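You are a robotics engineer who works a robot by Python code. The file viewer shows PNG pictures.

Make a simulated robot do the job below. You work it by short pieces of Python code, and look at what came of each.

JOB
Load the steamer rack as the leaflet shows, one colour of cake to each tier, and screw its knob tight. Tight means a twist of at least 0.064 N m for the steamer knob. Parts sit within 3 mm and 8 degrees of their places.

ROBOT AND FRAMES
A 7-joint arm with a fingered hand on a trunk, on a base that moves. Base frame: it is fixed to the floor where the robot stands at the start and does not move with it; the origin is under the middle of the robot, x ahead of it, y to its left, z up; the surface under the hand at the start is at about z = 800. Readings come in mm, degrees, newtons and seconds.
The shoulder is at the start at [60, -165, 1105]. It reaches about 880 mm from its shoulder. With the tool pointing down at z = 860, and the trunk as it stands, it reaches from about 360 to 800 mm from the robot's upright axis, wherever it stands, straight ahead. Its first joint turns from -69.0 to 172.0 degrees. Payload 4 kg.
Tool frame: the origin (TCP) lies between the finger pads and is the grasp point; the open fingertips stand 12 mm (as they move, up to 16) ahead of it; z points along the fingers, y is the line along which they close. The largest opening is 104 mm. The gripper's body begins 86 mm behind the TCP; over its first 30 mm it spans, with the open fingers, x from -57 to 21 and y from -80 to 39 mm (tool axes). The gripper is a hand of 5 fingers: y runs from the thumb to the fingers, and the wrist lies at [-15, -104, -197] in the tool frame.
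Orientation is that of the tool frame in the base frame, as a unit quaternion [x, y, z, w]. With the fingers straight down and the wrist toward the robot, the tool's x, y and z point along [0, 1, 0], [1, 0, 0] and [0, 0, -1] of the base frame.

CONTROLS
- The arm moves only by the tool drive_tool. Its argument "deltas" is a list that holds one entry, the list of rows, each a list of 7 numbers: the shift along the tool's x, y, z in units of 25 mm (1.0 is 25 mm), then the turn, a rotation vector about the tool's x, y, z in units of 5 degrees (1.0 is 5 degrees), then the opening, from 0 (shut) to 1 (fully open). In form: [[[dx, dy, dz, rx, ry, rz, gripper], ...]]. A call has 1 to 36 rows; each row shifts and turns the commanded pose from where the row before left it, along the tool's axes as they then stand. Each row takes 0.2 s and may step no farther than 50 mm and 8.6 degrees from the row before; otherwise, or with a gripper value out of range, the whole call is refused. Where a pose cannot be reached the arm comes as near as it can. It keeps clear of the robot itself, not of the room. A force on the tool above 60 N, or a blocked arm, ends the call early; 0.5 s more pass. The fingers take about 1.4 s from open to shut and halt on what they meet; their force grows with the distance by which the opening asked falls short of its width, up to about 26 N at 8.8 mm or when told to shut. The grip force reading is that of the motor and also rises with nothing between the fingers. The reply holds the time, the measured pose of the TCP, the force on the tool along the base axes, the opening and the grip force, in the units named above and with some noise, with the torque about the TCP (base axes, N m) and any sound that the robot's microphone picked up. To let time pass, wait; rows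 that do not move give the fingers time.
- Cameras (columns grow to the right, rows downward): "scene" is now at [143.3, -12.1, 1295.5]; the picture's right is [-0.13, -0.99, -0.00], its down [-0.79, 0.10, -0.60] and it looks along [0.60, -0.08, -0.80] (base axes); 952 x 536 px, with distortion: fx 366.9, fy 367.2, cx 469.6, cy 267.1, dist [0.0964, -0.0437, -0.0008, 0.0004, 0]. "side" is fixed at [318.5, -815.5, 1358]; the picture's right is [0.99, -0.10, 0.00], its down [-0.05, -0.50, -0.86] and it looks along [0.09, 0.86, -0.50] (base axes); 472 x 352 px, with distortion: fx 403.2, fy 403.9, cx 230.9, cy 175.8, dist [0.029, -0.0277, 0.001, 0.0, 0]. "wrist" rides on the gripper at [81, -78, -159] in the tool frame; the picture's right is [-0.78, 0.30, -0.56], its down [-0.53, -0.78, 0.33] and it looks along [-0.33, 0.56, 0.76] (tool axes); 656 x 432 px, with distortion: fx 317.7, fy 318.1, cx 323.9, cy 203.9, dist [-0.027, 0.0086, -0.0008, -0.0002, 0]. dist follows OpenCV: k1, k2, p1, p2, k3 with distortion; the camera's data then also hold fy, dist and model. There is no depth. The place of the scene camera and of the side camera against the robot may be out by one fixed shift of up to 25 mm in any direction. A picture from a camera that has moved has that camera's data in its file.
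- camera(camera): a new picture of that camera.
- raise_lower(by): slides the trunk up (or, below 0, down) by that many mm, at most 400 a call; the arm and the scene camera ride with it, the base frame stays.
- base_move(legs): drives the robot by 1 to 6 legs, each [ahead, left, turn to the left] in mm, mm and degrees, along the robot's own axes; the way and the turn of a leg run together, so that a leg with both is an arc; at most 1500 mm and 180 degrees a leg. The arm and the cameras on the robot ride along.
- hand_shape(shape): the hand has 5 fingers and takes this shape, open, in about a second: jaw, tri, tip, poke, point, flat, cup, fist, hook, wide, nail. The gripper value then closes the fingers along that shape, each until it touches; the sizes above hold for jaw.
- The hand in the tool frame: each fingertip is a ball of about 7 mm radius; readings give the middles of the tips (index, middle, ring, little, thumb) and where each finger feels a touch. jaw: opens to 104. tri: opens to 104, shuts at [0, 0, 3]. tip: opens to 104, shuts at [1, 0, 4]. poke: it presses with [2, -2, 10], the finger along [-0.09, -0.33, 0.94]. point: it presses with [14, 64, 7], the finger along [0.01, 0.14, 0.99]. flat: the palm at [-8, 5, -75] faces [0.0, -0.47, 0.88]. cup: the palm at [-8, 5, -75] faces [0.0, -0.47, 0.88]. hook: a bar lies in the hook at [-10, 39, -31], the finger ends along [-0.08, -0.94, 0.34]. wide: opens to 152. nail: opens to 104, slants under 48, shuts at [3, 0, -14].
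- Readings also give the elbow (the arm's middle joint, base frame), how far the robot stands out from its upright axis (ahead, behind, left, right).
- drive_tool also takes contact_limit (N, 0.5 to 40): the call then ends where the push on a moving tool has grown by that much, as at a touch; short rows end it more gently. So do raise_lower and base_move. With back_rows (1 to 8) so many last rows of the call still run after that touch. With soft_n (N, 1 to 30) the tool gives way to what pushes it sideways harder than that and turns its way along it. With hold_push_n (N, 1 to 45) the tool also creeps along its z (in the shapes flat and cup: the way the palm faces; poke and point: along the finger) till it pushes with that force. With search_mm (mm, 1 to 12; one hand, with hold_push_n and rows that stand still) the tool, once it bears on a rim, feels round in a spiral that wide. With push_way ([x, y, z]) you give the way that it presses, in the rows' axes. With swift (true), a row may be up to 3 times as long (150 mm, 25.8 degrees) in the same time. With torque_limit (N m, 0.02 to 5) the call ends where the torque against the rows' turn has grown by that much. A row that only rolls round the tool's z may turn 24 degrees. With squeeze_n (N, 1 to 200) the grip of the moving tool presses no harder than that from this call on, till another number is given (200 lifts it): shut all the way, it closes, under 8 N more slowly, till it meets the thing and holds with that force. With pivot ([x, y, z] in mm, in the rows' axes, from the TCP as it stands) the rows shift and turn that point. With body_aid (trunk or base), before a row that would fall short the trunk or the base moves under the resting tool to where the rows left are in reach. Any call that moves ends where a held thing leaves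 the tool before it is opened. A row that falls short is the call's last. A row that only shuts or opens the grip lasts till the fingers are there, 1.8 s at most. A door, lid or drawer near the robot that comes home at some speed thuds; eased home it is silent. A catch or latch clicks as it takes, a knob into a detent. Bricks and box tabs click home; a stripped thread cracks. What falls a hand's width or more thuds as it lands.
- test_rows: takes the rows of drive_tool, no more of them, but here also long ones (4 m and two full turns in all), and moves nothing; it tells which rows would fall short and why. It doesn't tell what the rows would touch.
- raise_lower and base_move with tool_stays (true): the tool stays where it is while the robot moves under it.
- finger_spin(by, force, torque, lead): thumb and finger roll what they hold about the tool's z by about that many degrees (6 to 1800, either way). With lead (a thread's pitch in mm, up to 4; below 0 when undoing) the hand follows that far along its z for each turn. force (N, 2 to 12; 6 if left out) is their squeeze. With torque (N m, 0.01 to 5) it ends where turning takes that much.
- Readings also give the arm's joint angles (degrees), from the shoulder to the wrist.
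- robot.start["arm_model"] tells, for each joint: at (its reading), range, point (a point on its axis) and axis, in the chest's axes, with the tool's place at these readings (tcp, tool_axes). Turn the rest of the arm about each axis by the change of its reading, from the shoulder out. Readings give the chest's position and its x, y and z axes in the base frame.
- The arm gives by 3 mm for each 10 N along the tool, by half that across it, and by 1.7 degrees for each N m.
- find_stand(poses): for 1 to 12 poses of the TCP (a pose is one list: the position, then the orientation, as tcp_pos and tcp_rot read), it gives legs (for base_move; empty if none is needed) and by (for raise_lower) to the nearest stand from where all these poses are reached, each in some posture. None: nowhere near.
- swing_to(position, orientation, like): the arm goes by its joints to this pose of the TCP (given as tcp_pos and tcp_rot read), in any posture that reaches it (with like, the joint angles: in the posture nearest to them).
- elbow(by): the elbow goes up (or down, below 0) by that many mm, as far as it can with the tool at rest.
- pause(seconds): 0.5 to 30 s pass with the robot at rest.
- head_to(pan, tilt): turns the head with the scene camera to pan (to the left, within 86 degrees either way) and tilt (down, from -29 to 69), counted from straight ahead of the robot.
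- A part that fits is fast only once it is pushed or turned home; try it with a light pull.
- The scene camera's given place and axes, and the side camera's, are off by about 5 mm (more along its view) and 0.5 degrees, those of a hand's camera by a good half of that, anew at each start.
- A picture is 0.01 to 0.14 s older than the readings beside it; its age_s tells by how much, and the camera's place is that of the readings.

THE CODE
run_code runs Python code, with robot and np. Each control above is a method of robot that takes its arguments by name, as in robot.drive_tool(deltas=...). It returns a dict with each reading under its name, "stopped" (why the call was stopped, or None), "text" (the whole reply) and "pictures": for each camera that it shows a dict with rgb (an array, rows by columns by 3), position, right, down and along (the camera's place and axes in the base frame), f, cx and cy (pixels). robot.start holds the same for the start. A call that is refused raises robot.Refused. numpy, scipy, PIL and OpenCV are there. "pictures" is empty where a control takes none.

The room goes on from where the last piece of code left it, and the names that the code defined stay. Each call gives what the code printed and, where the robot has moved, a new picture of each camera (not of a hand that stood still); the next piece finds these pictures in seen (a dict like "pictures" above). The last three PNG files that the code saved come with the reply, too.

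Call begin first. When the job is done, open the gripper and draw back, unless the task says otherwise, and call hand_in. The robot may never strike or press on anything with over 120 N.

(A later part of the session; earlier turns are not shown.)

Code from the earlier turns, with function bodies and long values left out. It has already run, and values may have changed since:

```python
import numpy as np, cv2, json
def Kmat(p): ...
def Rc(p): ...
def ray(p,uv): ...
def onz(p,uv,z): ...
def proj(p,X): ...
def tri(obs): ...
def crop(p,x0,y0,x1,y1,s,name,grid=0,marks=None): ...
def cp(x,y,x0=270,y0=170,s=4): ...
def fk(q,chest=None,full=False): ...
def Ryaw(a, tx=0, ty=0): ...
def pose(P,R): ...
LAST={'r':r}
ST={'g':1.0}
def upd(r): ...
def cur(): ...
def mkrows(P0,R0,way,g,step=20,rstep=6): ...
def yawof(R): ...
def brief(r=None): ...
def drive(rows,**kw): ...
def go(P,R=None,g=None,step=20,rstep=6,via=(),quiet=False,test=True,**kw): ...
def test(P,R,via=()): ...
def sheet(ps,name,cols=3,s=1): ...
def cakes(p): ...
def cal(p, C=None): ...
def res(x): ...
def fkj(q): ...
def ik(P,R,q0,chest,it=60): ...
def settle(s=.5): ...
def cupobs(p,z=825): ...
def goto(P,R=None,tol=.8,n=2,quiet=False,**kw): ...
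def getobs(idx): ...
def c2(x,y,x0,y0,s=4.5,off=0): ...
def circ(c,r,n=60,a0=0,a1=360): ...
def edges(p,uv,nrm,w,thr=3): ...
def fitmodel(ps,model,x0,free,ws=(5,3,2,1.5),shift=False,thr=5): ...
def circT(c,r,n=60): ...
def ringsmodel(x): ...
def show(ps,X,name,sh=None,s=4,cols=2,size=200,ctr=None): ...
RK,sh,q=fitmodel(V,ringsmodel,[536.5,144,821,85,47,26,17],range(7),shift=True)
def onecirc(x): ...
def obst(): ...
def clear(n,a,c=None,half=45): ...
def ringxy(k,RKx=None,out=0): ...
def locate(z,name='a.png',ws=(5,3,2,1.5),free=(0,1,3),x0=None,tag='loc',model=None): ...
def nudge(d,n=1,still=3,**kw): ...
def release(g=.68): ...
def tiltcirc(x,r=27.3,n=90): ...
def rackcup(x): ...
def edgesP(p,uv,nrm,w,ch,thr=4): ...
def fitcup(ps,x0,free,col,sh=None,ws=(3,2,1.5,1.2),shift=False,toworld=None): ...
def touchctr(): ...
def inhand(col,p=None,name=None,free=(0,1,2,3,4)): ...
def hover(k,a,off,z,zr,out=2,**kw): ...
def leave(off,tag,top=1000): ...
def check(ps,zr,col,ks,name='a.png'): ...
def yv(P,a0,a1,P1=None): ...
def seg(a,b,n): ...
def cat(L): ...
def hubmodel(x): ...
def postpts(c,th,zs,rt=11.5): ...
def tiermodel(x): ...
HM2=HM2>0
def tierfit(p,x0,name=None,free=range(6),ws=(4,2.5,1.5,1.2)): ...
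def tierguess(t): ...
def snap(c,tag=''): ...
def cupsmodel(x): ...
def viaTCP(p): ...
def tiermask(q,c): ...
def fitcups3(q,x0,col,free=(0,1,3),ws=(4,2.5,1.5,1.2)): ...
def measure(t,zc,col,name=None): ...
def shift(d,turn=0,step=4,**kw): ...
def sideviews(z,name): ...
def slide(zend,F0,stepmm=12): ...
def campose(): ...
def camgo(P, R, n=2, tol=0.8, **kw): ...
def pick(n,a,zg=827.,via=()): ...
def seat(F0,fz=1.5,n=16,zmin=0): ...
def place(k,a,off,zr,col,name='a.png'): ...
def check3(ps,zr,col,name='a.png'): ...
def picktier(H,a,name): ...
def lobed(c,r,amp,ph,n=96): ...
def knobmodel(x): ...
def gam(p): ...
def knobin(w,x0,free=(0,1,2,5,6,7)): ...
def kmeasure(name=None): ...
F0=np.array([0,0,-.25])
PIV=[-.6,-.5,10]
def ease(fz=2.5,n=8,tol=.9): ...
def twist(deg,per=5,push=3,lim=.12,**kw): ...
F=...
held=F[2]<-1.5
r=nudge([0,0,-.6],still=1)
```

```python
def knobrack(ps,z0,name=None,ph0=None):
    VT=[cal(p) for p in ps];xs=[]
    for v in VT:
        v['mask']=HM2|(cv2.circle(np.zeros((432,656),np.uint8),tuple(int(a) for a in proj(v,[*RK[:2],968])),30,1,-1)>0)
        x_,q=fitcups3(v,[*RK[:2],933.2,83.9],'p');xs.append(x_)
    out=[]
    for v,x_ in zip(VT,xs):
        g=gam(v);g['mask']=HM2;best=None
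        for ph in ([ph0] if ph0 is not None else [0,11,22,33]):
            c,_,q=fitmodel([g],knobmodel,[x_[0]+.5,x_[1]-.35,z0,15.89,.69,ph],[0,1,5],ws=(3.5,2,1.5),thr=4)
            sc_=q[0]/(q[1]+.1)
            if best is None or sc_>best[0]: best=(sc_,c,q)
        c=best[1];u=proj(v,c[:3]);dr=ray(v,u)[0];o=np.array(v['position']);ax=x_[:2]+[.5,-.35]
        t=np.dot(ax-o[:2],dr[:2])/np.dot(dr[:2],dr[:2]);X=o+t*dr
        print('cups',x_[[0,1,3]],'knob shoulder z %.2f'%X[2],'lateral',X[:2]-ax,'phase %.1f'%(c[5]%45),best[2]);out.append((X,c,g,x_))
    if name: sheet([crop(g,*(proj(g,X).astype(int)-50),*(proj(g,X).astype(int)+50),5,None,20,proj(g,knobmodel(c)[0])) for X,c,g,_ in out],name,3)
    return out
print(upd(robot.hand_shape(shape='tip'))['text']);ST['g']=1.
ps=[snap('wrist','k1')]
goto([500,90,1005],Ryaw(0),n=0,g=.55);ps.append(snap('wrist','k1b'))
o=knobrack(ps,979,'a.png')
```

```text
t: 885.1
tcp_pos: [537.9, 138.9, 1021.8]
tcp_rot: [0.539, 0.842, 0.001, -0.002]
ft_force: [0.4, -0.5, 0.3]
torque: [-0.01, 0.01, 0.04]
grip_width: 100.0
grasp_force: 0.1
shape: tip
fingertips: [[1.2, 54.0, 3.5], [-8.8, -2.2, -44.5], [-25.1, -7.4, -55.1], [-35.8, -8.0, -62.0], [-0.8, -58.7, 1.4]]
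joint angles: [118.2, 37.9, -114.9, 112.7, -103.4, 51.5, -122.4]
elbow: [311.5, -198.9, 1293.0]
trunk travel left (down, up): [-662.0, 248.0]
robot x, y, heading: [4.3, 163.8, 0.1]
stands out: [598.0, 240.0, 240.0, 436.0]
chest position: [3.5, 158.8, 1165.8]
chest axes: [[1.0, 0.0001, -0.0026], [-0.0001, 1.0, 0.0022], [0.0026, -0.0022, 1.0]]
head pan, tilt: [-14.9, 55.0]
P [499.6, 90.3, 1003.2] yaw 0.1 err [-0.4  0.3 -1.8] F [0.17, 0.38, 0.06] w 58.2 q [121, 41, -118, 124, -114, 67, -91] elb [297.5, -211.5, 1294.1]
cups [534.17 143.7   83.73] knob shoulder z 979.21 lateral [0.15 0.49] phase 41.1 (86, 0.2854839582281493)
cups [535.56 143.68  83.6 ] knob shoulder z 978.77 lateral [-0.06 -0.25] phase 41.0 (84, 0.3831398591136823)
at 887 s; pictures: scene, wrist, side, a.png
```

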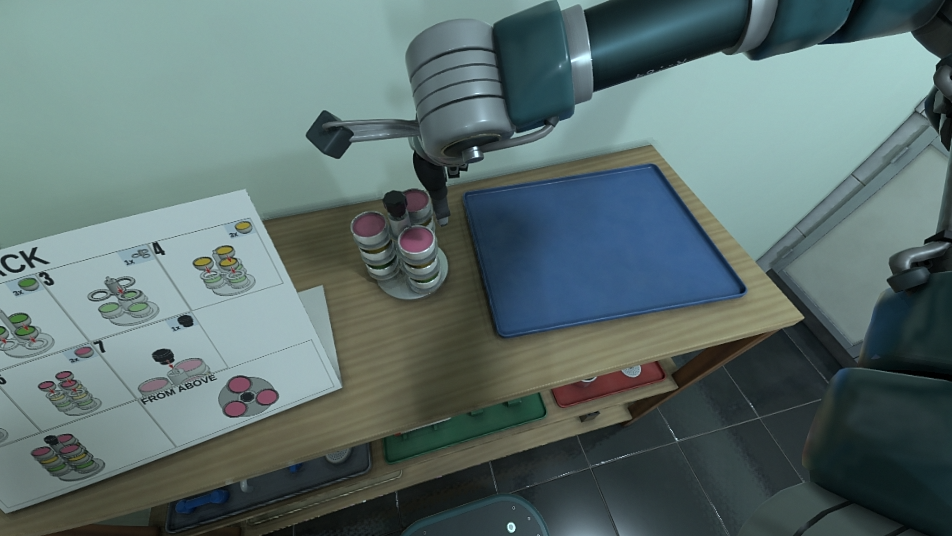

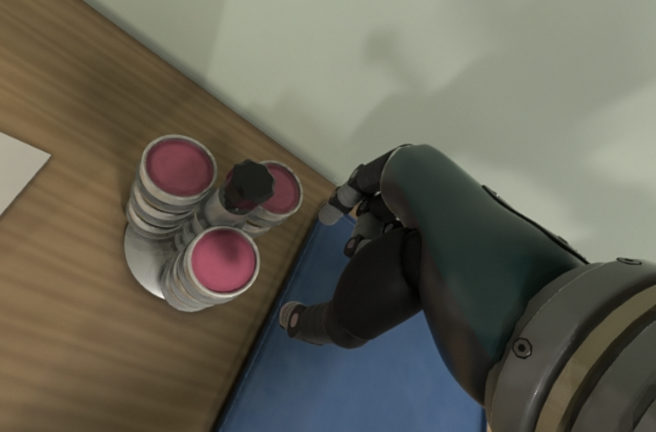

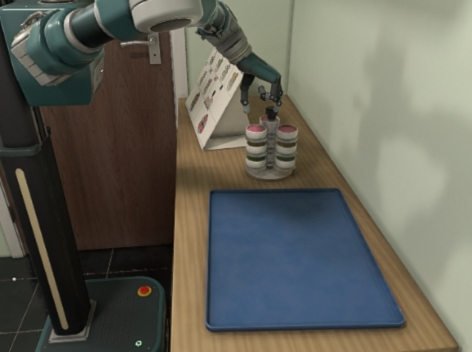

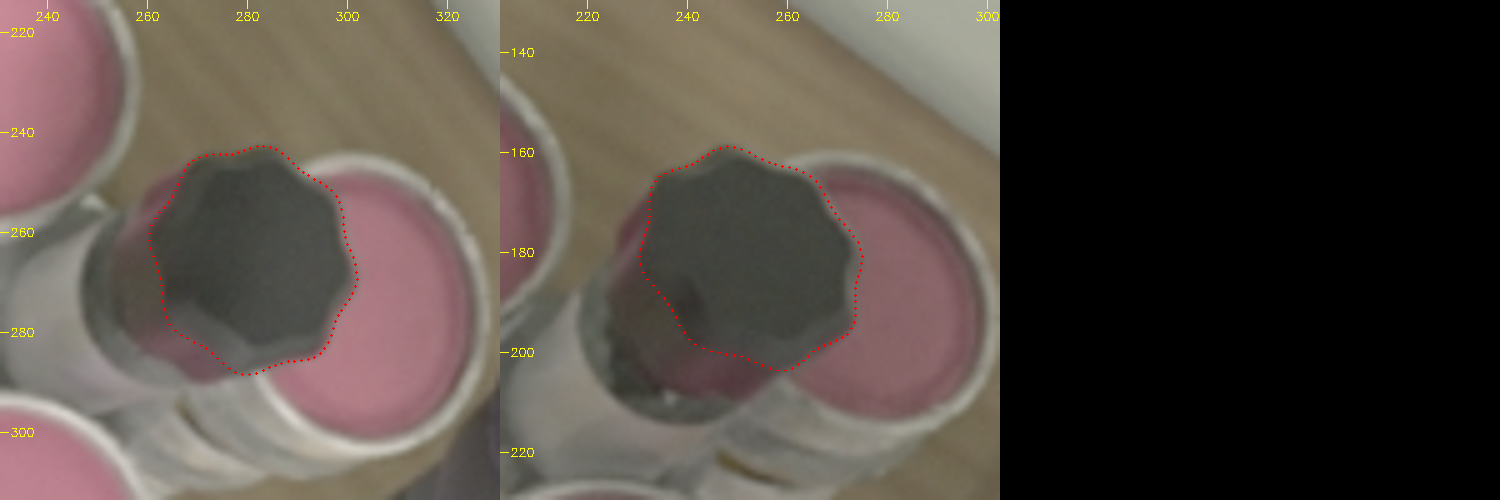

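```python
def toknob(zsh,a,cen=(.5,-.5),g=.5,dz=3):
    R=Ryaw(a);o=(R@[cen[0],cen[1],0])[:2]
    goto([*(RK[:2]+[.3,-.2]-o),1008],R,g=g,n=0,quiet=True)
    for z in (994,zsh-dz,zsh-dz,zsh-dz):
        w=snap('wrist','tk');q=cal(w);q['mask']=HM2|(cv2.circle(np.zeros((432,656),np.uint8),tuple(int(a) for a in proj(q,[*RK[:2],968])),30,1,-1)>0)
        x_,qq=fitcups3(q,[*RK[:2],933.2,83.8],'p',free=(0,1));d=np.r_[x_[:2]+[.5,-.35]-o-w['P'][:2],z-w['P'][2]]
        print('need',d,qq)
        if np.linalg.norm(d[:2])<.6 and abs(d[2])<1: break
        if shift(d*(1 if abs(d[2])>3 else .7),step=3,contact_limit=3): print('stopped');brief();return False
    return True
ok=toknob(979,-25)
w0=snap('wrist','pinch')
if ok:
    ST['g']=0.;r=drive([[0,0,0,0,0,0,.36],[0,0,0,0,0,0,0.]],squeeze_n=5);r=settle(1)
    print('grip',r['grip_width'],r['grasp_force'],r.get('touch'),r['tcp_pos'],r['mean force'])
    F0=np.zeros(3);ease(fz=0,tol=.8)
    r=upd(robot.finger_spin(by=360,force=6,torque=.04,lead=1.5));print(r['text']);ST['g']=r['grip_width']/104
    w1=snap('wrist','spin1');sheet([crop(gam(w),250,190,390,330,5,None,20) for w in(w0,w1)],'a.png',2)
```

```text
need [  0.29   0.13 -14.99] (128, 0.26)
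need [  1.21  -0.13 -16.37] (99, 0.21)
need [-0.56  0.14 -1.65] (96, 0.23)
need [-0.02 -0.32 -0.17] (91, 0.12)
grip 31.1 4.9 [[-0.4, 15.6, 4.0], None, None, None, [0.2, -16.7, 2.2]] [537.3, 143.5, 975.6] [0.63, -0.18, -0.12]
  eased 0 [537.3 143.5 975.6] [ 0.63 -0.18 -0.12]
t: 915.3
tcp_pos: [537.5, 143.7, 974.6]
tcp_rot: [0.844, 0.536, 0.001, -0.002]
ft_force: [-0.3, -0.6, -0.7]
torque: [0.0, 0.04, 0.0]
grip_width: 37.2
grasp_force: 0.0
shape: tip
fingertips: [[7.2, 24.6, 3.9], [-8.4, -3.3, -48.8], [-24.8, -7.5, -57.1], [-36.0, -7.2, -63.4], [-7.2, -25.5, 4.0]]
joint angles: [114.5, 21.7, -117.1, 109.6, -109.4, 79.6, -64.9]
elbow: [358.3, -113.4, 1292.4]
trunk travel left (down, up): [-662.0, 248.0]
robot x, y, heading: [4.3, 163.8, 0.1]
stands out: [589.0, 240.0, 240.0, 347.0]
chest position: [4.0, 159.6, 1167.9]
chest axes: [[1.0, 0.0002, -0.0028], [-0.0002, 1.0, 0.0016], [0.0028, -0.0016, 1.0]]
head pan, tilt: [-14.9, 55.0]
fingers rolled: 359.0
strokes: 9
at 915 s; pictures: scene, wrist, side, a.png
```

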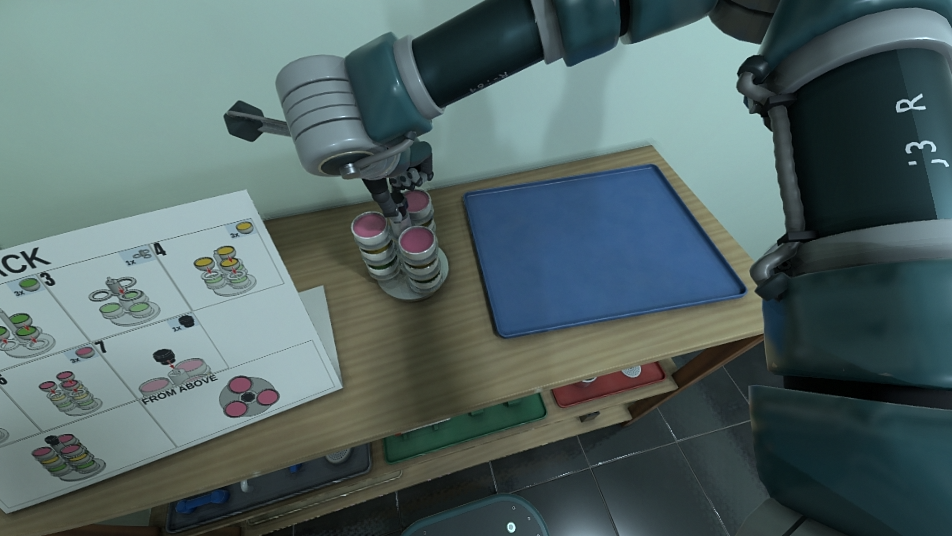

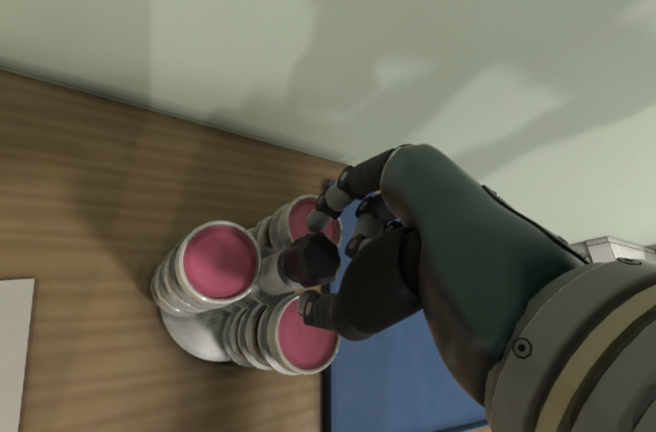

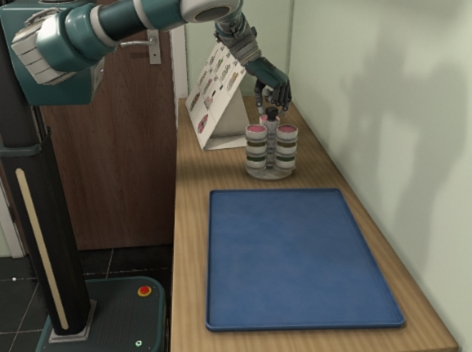

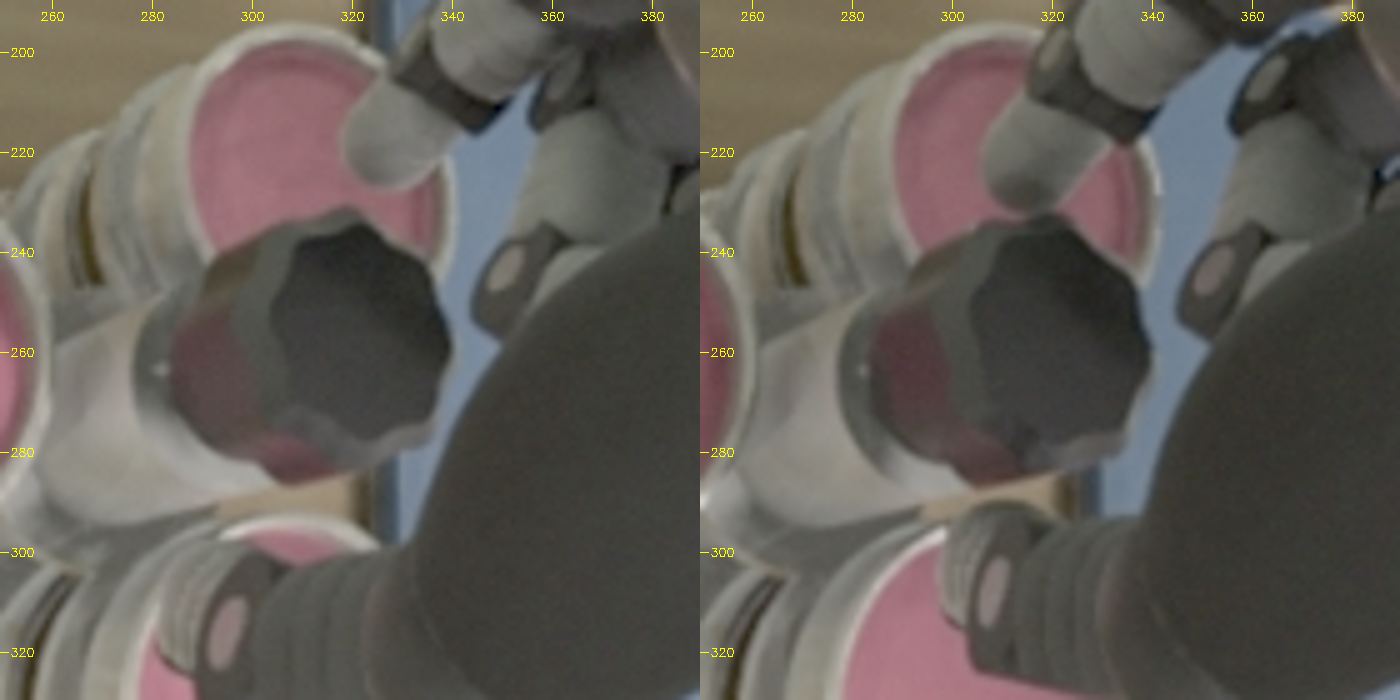

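```python
o=knobrack([w0,w1],978.5)
r=upd(robot.finger_spin(by=540,force=6,torque=.04,lead=1.3));print(r['text']);ST['g']=r['grip_width']/104
w2=snap('wrist','spin2');o=knobrack([w2],976,'a.png')
sideviews(960,'c.png')
```

```text
cups [534.19 144.58  83.87] knob shoulder z 978.26 lateral [0.22 0.08] phase 39.7 (31, 0.1454334852282725)
cups [534.63 144.67  84.03] knob shoulder z 976.96 lateral [0.33 0.12] phase 36.5 (27, 0.17532127896549465)
t: 943.9
tcp_pos: [537.1, 143.2, 972.4]
tcp_rot: [0.844, 0.536, 0.001, -0.002]
ft_force: [-0.3, -0.1, -0.6]
mean force: [0.14, -0.38, 0.17]
torque: [-0.03, -0.01, 0.03]
grip_width: 33.7
grasp_force: 0.1
shape: tip
fingertips: [[7.8, 24.4, 3.8], [-8.4, -3.3, -48.8], [-24.4, -5.8, -57.8], [-36.0, -7.2, -63.4], [-8.3, -24.6, 3.0]]
joint angles: [114.3, 21.6, -117.3, 109.6, -109.6, 79.5, -64.7]
elbow: [356.4, -111.3, 1291.0]
trunk travel left (down, up): [-662.0, 248.0]
robot x, y, heading: [4.3, 163.8, 0.1]
stands out: [589.0, 240.0, 240.0, 347.0]
chest position: [4.0, 159.6, 1167.9]
chest axes: [[1.0, 0.0002, -0.0028], [-0.0002, 1.0, 0.0016], [0.0028, -0.0016, 1.0]]
head pan, tilt: [-14.9, 55.0]
fingers rolled: 540.0
strokes: 13
cups [534.63 144.51  84.01] knob shoulder z 973.26 lateral [0.85 0.32] phase 7.7 (27, 0.16994356390110726)
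at 944 s; pictures: scene, wrist, side, a.png, c.png
```

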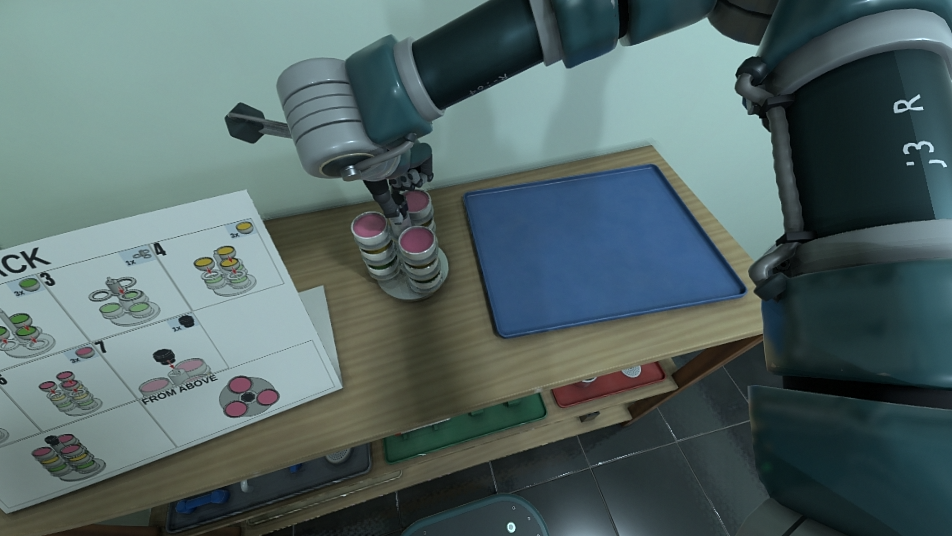

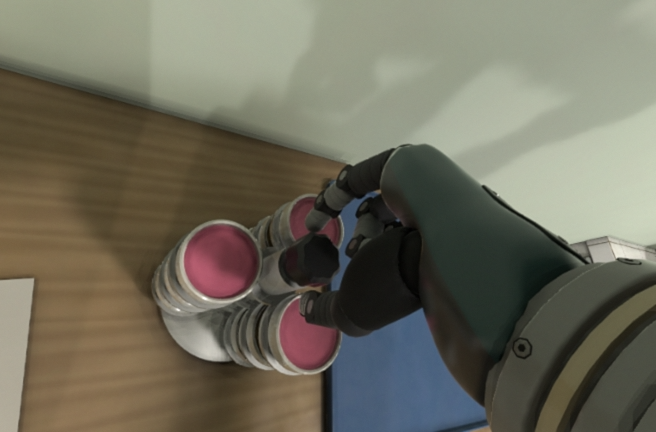

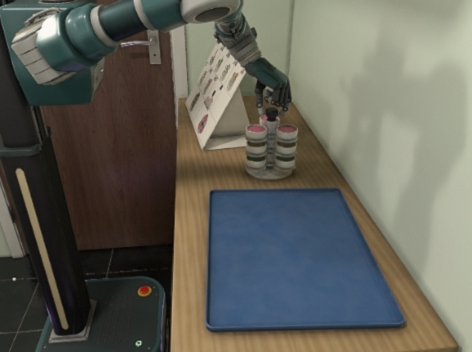

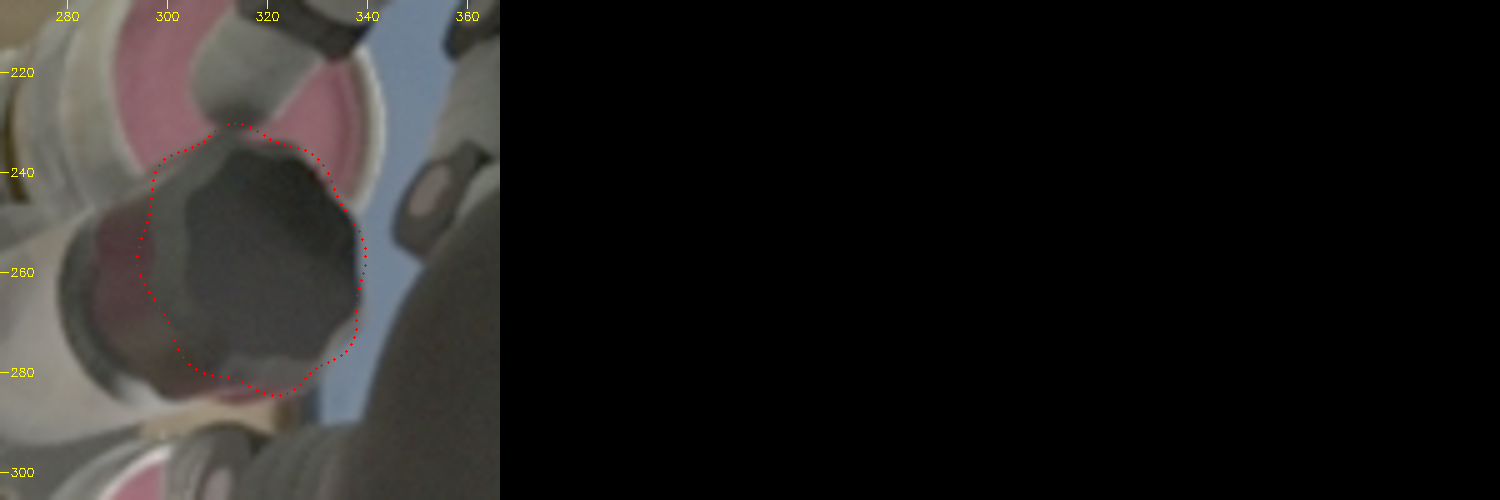

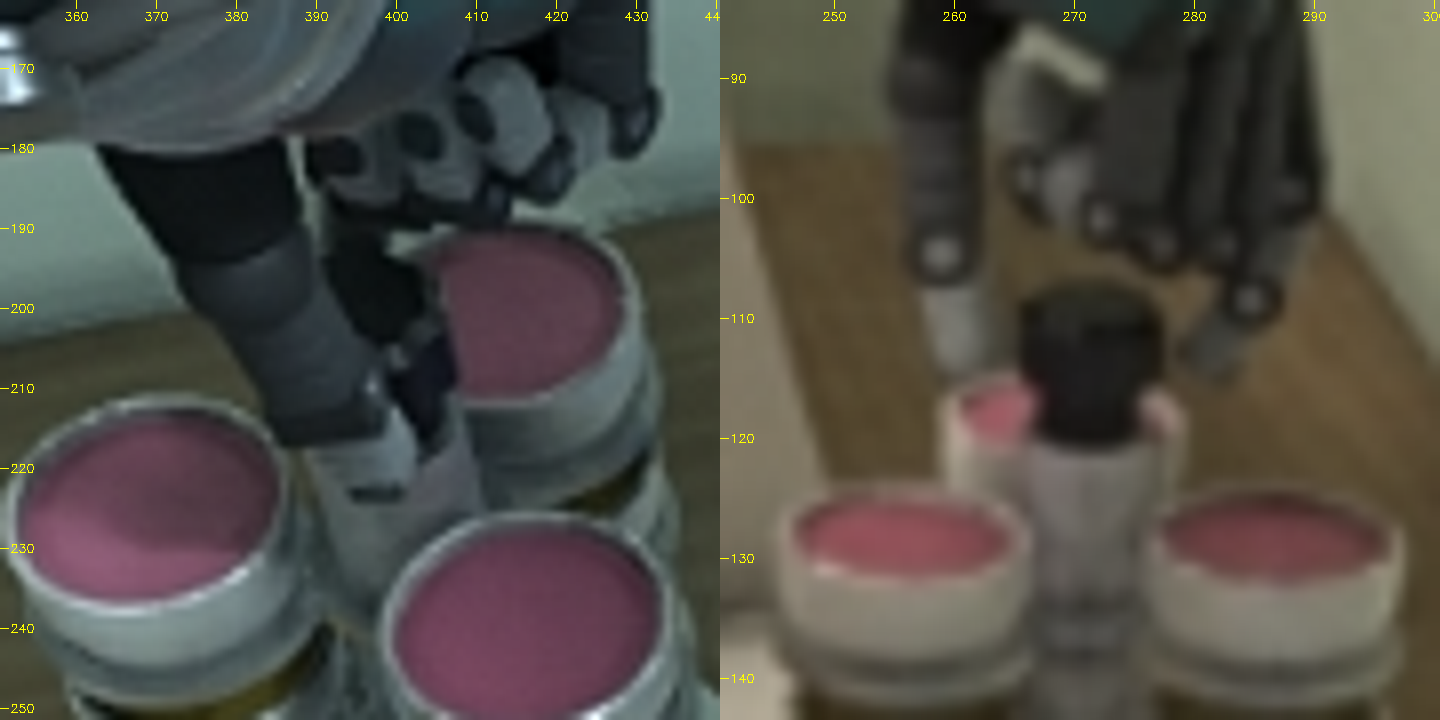

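```python
r=upd(robot.finger_spin(by=540,force=6,torque=.04,lead=1.25));print(r['text']);ST['g']=r['grip_width']/104
w3=snap('wrist','spin3');sheet([crop(gam(w),250,190,390,330,5,None,20) for w in(w2,w3)],'a.png',2)
o=knobrack([w3],975)
sideviews(960,'c.png')
```

```text
t: 950.9
tcp_pos: [537.1, 143.2, 972.0]
tcp_rot: [0.844, 0.536, 0.001, -0.002]
ft_force: [0.5, -0.8, -0.5]
mean force: [-0.54, -0.09, 0.31]
torque: [-0.02, -0.01, -0.01]
grip_width: 38.0
grasp_force: 0.1
shape: tip
fingertips: [[-1.1, 25.8, 4.4], [-7.9, -3.6, -49.7], [-24.9, -7.2, -55.5], [-35.8, -6.6, -63.1], [1.1, -27.1, 2.6]]
joint angles: [114.3, 21.6, -117.3, 109.6, -109.7, 79.5, -64.7]
elbow: [356.4, -111.3, 1291.0]
trunk travel left (down, up): [-662.0, 248.0]
robot x, y, heading: [4.3, 163.8, 0.1]
stands out: [586.0, 240.0, 240.0, 347.0]
chest position: [4.0, 159.7, 1167.9]
chest axes: [[1.0, 0.0003, -0.0028], [-0.0003, 1.0, 0.0016], [0.0028, -0.0016, 1.0]]
head pan, tilt: [-14.9, 55.0]
fingers rolled: 80.0
strokes: 2
stopped: the twist at the wrist rose to the torque asked for
cups [534.64 144.51  84.05] knob shoulder z 972.72 lateral [0.12 0.05] phase 29.2 (35, 0.2941306222796428)
at 951 s; pictures: scene, wrist, side, a.png, c.png
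```

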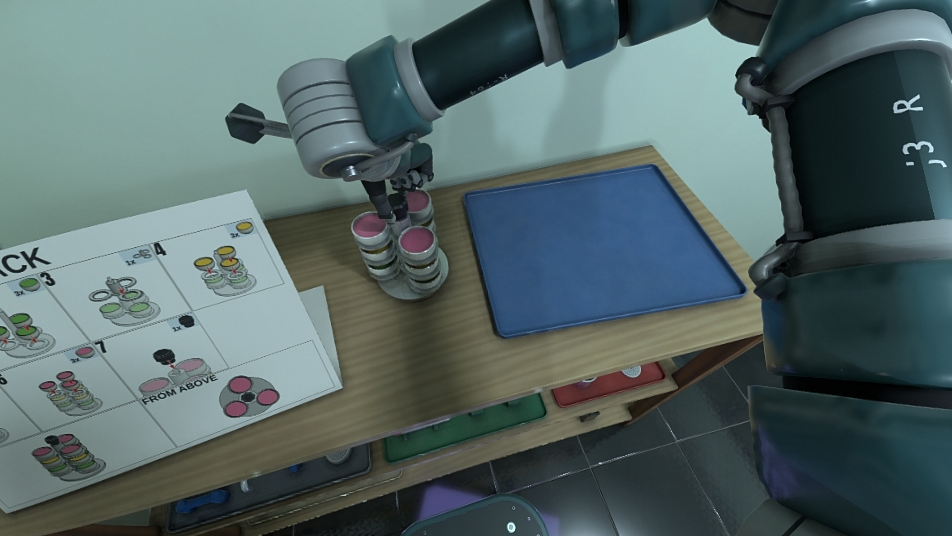

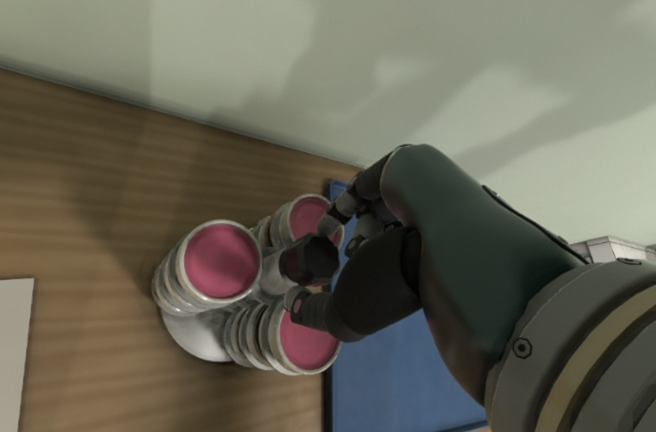

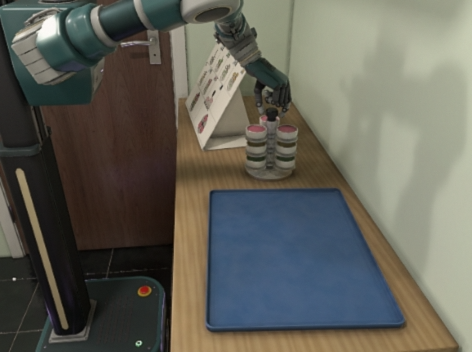

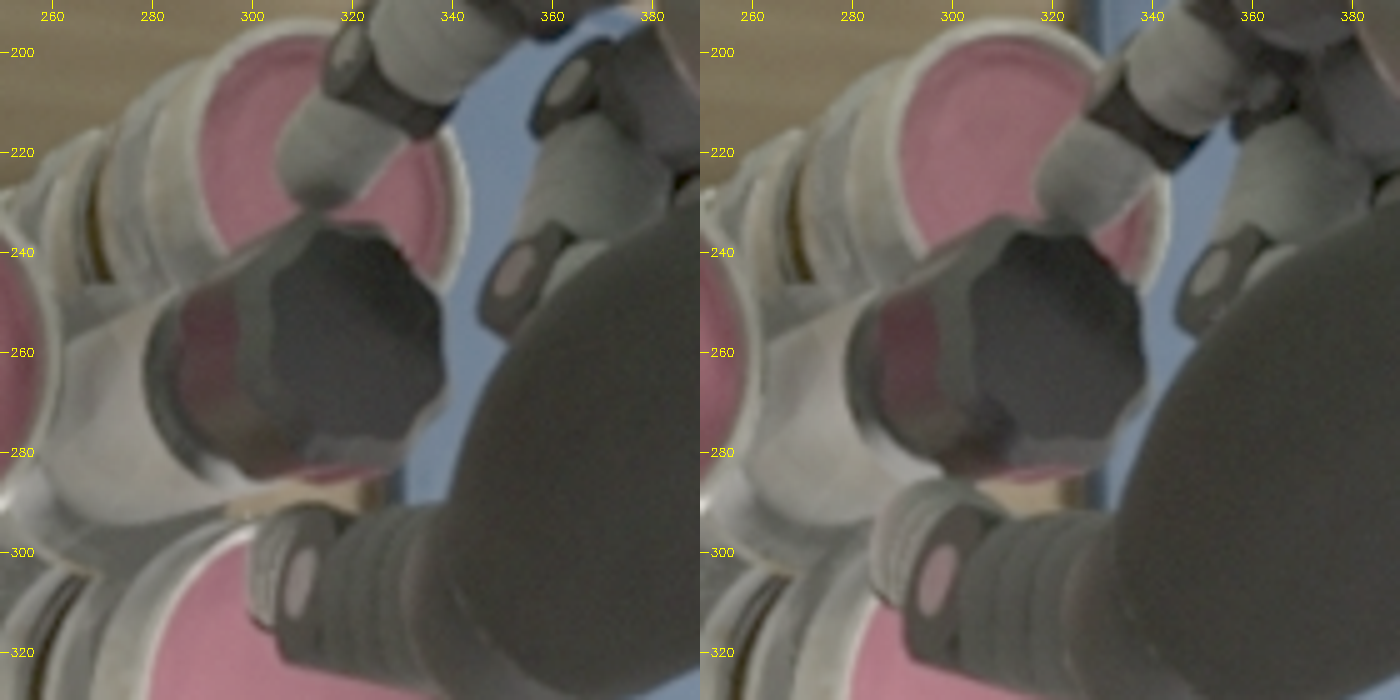

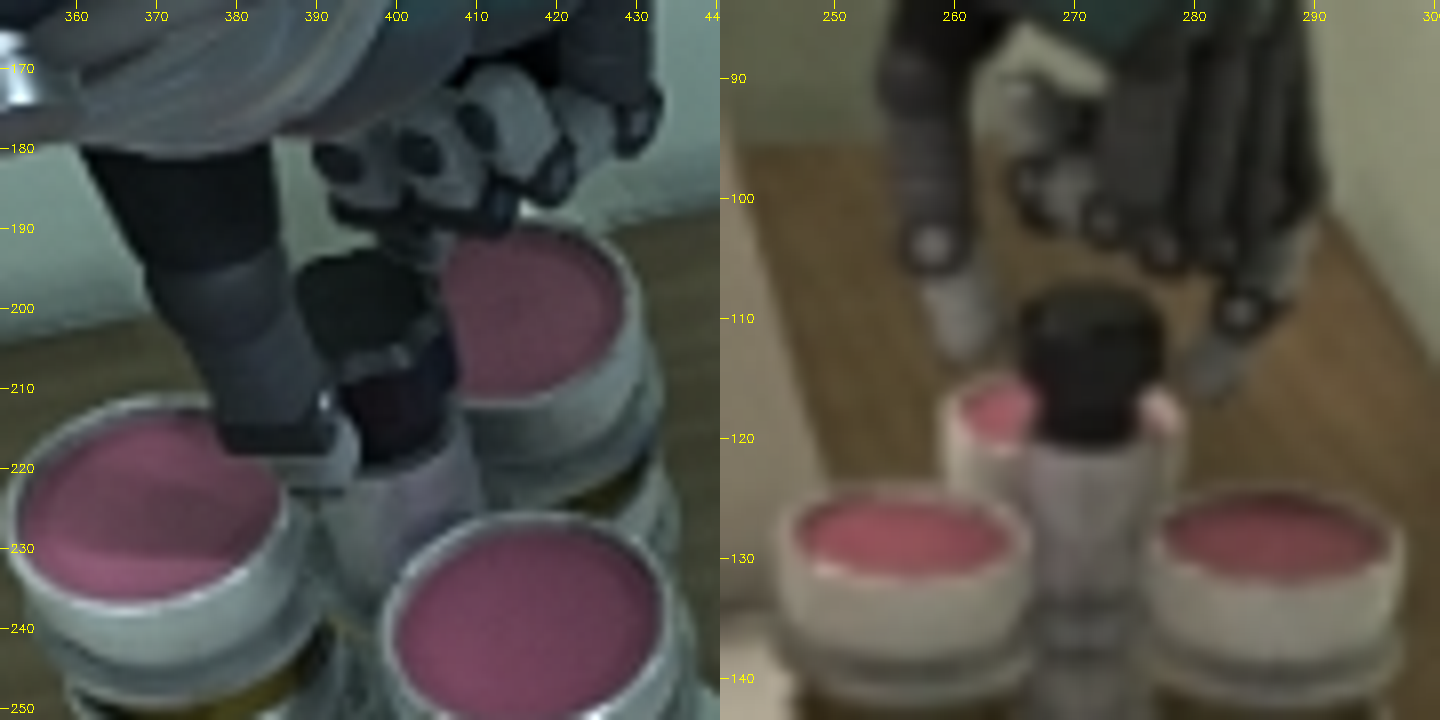

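```python
ST['g']=.5;drive([[0,0,0,0,0,0,.5]])
goto(cur()[0]+[0,0,40],step=5,contact_limit=3,n=0)
upd(robot.hand_shape(shape='tri'));ST['g']=1.
ps=[snap('wrist','k2')]
goto([500,90,1005],Ryaw(0),n=0,g=.5);ps.append(snap('wrist','k2b'))
o=knobrack(ps,974.5,'a.png');ph=o[-1][1][5]%45
a=ph-45 if ph>15 else ph;print('yaw',a)
def tq(n=10):
    T=[];F=[]
    for i in range(n):
        r=settle(.5);T.append(r['torque']);F.append(r['mean force'])
    return np.mean(T,0),np.mean(F,0),np.std(T,0)[2]/np.sqrt(n)
ok=toknob(974.5,a,cen=(-.7,-.6))
T0,Fb,se=tq(16);print('free torque',np.round(T0,3).tolist(),Fb,se)
if ok:
    ST['g']=0.;r=drive([[0,0,0,0,0,0,.36],[0,0,0,0,0,0,0.]],squeeze_n=12);r=settle(1)
    print('grip',r['grip_width'],r['grasp_force'],r.get('touch'),r['tcp_pos'],r['mean force'])
    F0=Fb;ease(fz=1.,tol=.9)
    T,F,se=tq(10);print('gripped torque',np.round(T-T0,3).tolist(),F)
```

```text
P [536.1, 144.3, 1011.8] yaw -25.2 err [-1.   1.3 -0.1] F [-0.06, -0.15, 0.1] w 51.3 q [118, 23, -114, 109, -105, 82, -68] elb [349.4, -115.6, 1309.9]
P [501.6, 89.4, 1006.8] yaw 0.3 err [ 1.6 -0.6  1.8] F [0.06, -0.02, 0.4] w 51.7 q [121, 41, -118, 124, -114, 67, -91] elb [297.6, -216.3, 1296.9]
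cups [535.44 144.01  83.95] knob shoulder z 974.36 lateral [0.19 0.07] phase 25.1 (65, 0.2946929912555077)
cups [535.09 144.32  83.8 ] knob shoulder z 973.31 lateral [0.   0.01] phase 25.3 (84, 0.42131369757535925)
yaw -19.7250835115558
need [  0.37   0.17 -13.04] (111, 0.23)
need [ -0.37   0.78 -22.34] (98, 0.22)
need [0.57 0.25 0.97] (88, 0.31)
need [0.16 0.19 0.65] (86, 0.31)
free torque [-0.008, -0.005, 0.0] [-0.    0.03  0.07] 0.0035355339059327377
grip 27.4 11.9 [[5.8, 14.7, 4.9], [-6.5, 15.6, 3.1], None, None, [0.9, -16.0, 3.1]] [537.0, 144.3, 971.7] [0.22, 0.09, -0.24]
  eased 1 [537.  144.3 971.7] [ 0.31 -0.08 -0.11]
gripped torque [0.007, 0.005, -0.001] [-0.05  0.04  0.03]
at 982 s; pictures: scene, wrist, side, a.png
```

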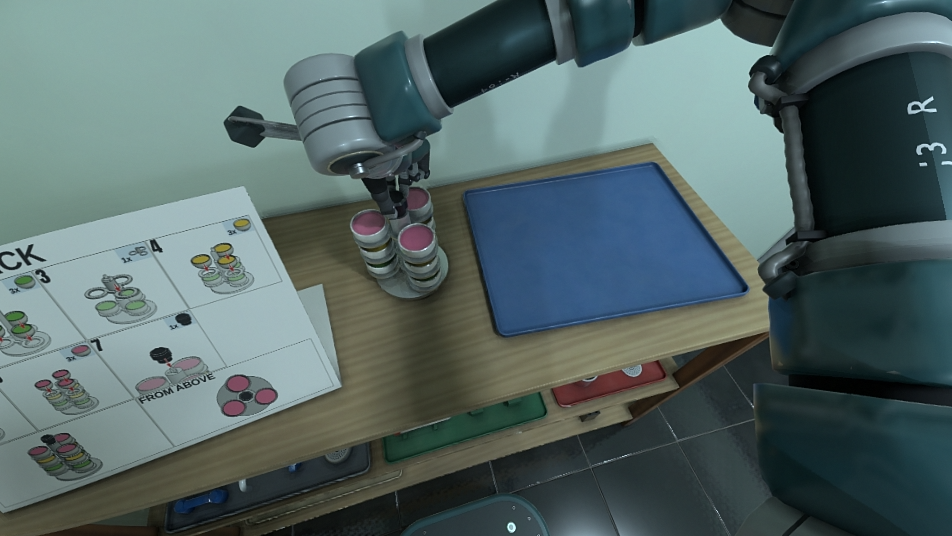

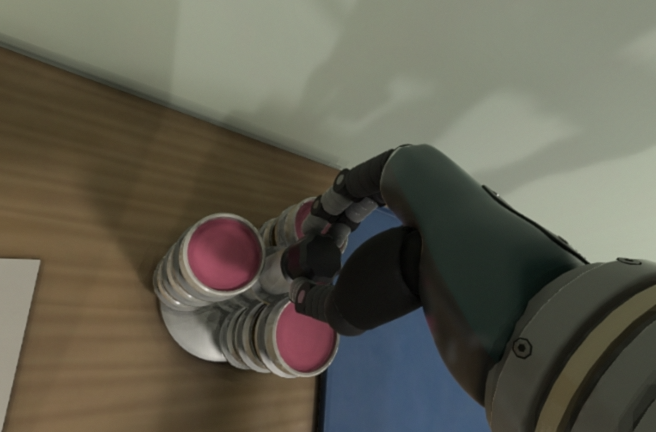

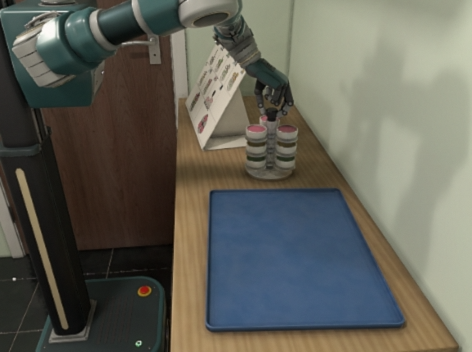

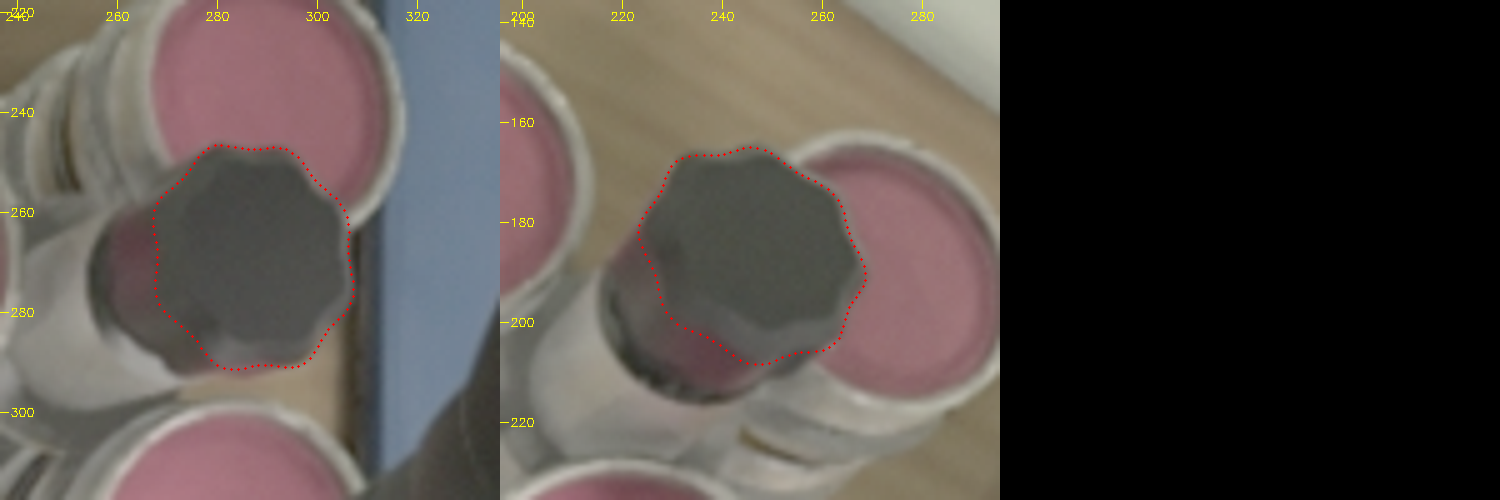

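```python
log=[];tot=0
for i in range(14):
    step=2.5
    r=drive([[0,0,0,0,0,step/2/5,0.]]*2,pivot=[-.7,-.6,5],torque_limit=.14);tot+=step
    T,F,se=tq(8);tz=T[2]-T0[2]
    q=cal(snap('wrist','tight'));q['mask']=HM2|(cv2.circle(np.zeros((432,656),np.uint8),(314,258),32,1,-1)>0)
    x_,qq=fitcups3(q,[*RK[:2],933.2,83.9],'p')
    print(tot,'yaw %.1f'%yawof(cur()[1]),'Tz %.3f +-%.3f'%(tz,se),'F',F,'rack angle %.2f'%x_[3],r['stopped'] or '',[l for l in r['text'].split('\n') if 'sound' in l or 'heard' in l]);log.append(tz)
    if tz>.088 or r['stopped']: break
    if np.linalg.norm(F[:2])>2: ease(fz=1.,tol=1.2)
```

```text
2.5 yaw -22.3 Tz 0.076 +-0.008 F [-0.07  2.62 -0.03] rack angle 83.88  []
  eased 1 [537.1 144.6 971.9] [-0.16  0.2   0.14]
5.0 yaw -24.5 Tz 0.155 +-0.013 F [0.26 0.26 1.2 ] rack angle 83.80  []
at 992 s; pictures: scene, wrist, side
```

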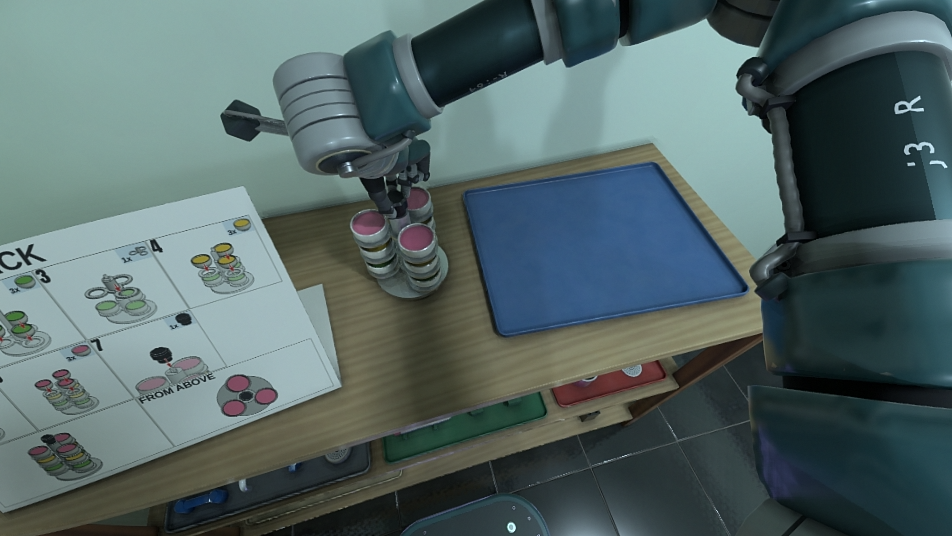

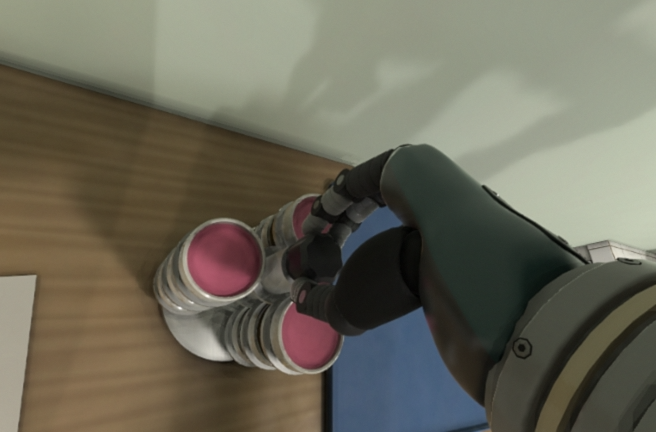

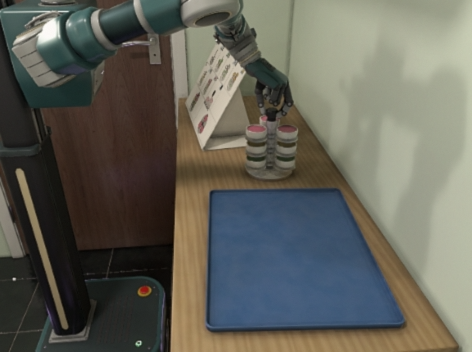

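```python
T,F,se=tq(8);print('Tz %.3f +-%.3f'%(T[2]-T0[2],se),F);print(LAST['r']['text'])
release(.55)
T,F,se=tq(4);print('after release',np.round(T,3).tolist())
goto(cur()[0]+[0,0,45],step=5,contact_limit=3,n=0)
ps=[snap('wrist','k3')]
goto([500,90,1010],Ryaw(0),n=0);ps.append(snap('wrist','k3b'))
o=knobrack(ps,974.5,'a.png')
```

```text
Tz 0.159 +-0.006 [-0.3  -0.52  1.08]
t: 996.5
tcp_pos: [535.9, 144.8, 971.2]
tcp_rot: [0.841, 0.541, 0.0, -0.002]
ft_force: [-0.2, -0.7, 0.1]
mean force: [-0.01, -0.54, 0.87]
torque: [0.0, 0.0, 0.15]
grip_width: 27.1
grasp_force: 11.6
shape: tri
fingertips: [[8.6, 19.4, 3.7], [-9.1, 20.4, 2.5], [-25.2, -3.9, -65.8], [-37.1, -4.5, -69.6], [0.1, -20.9, 3.0]]
touch: [[6.1, 14.9, 3.4], [-7.2, 16.4, 2.9], -, -, [-0.8, -16.0, 3.7]]
joint angles: [114.0, 21.8, -116.2, 109.5, -109.6, 80.2, -65.9]
elbow: [359.0, -114.2, 1285.3]
trunk travel left (down, up): [-656.0, 254.0]
robot x, y, heading: [4.3, 163.8, 0.1]
stands out: [590.0, 240.0, 240.0, 348.0]
chest position: [3.0, 159.0, 1162.5]
chest axes: [[1.0, 0.0001, -0.0027], [-0.0001, 1.0, 0.0017], [0.0027, -0.0017, 1.0]]
head pan, tilt: [-14.9, 55.0]
released 56.2 None [-0.09, -0.07, 0.24] [535.9, 144.9, 970.9]
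after release [0.012, -0.002, 0.003]
P [536.9, 144.9, 1016.1] yaw -24.7 err [1.  0.  0.2] F [-0.11, 0.52, 0.06] w 56.2 q [119, 22, -114, 108, -104, 82, -70] elb [344.5, -114.0, 1310.4]
P [500.5, 90.5, 1011.6] yaw -0.3 err [0.5 0.5 1.6] F [0.15, 0.34, 0.04] w 56.2 q [121, 41, -116, 124, -112, 69, -92] elb [297.2, -217.2, 1292.4]
cups [535.46 142.81  83.89] knob shoulder z 973.81 lateral [-0.15 -0.05] phase 24.7 (65, 0.3199593053814298)
cups [537.11 144.09  83.57] knob shoulder z 973.73 lateral [-0.05 -0.21] phase 24.9 (87, 0.28754595492945206)
at 1006 s; pictures: scene, wrist, side, a.png
```

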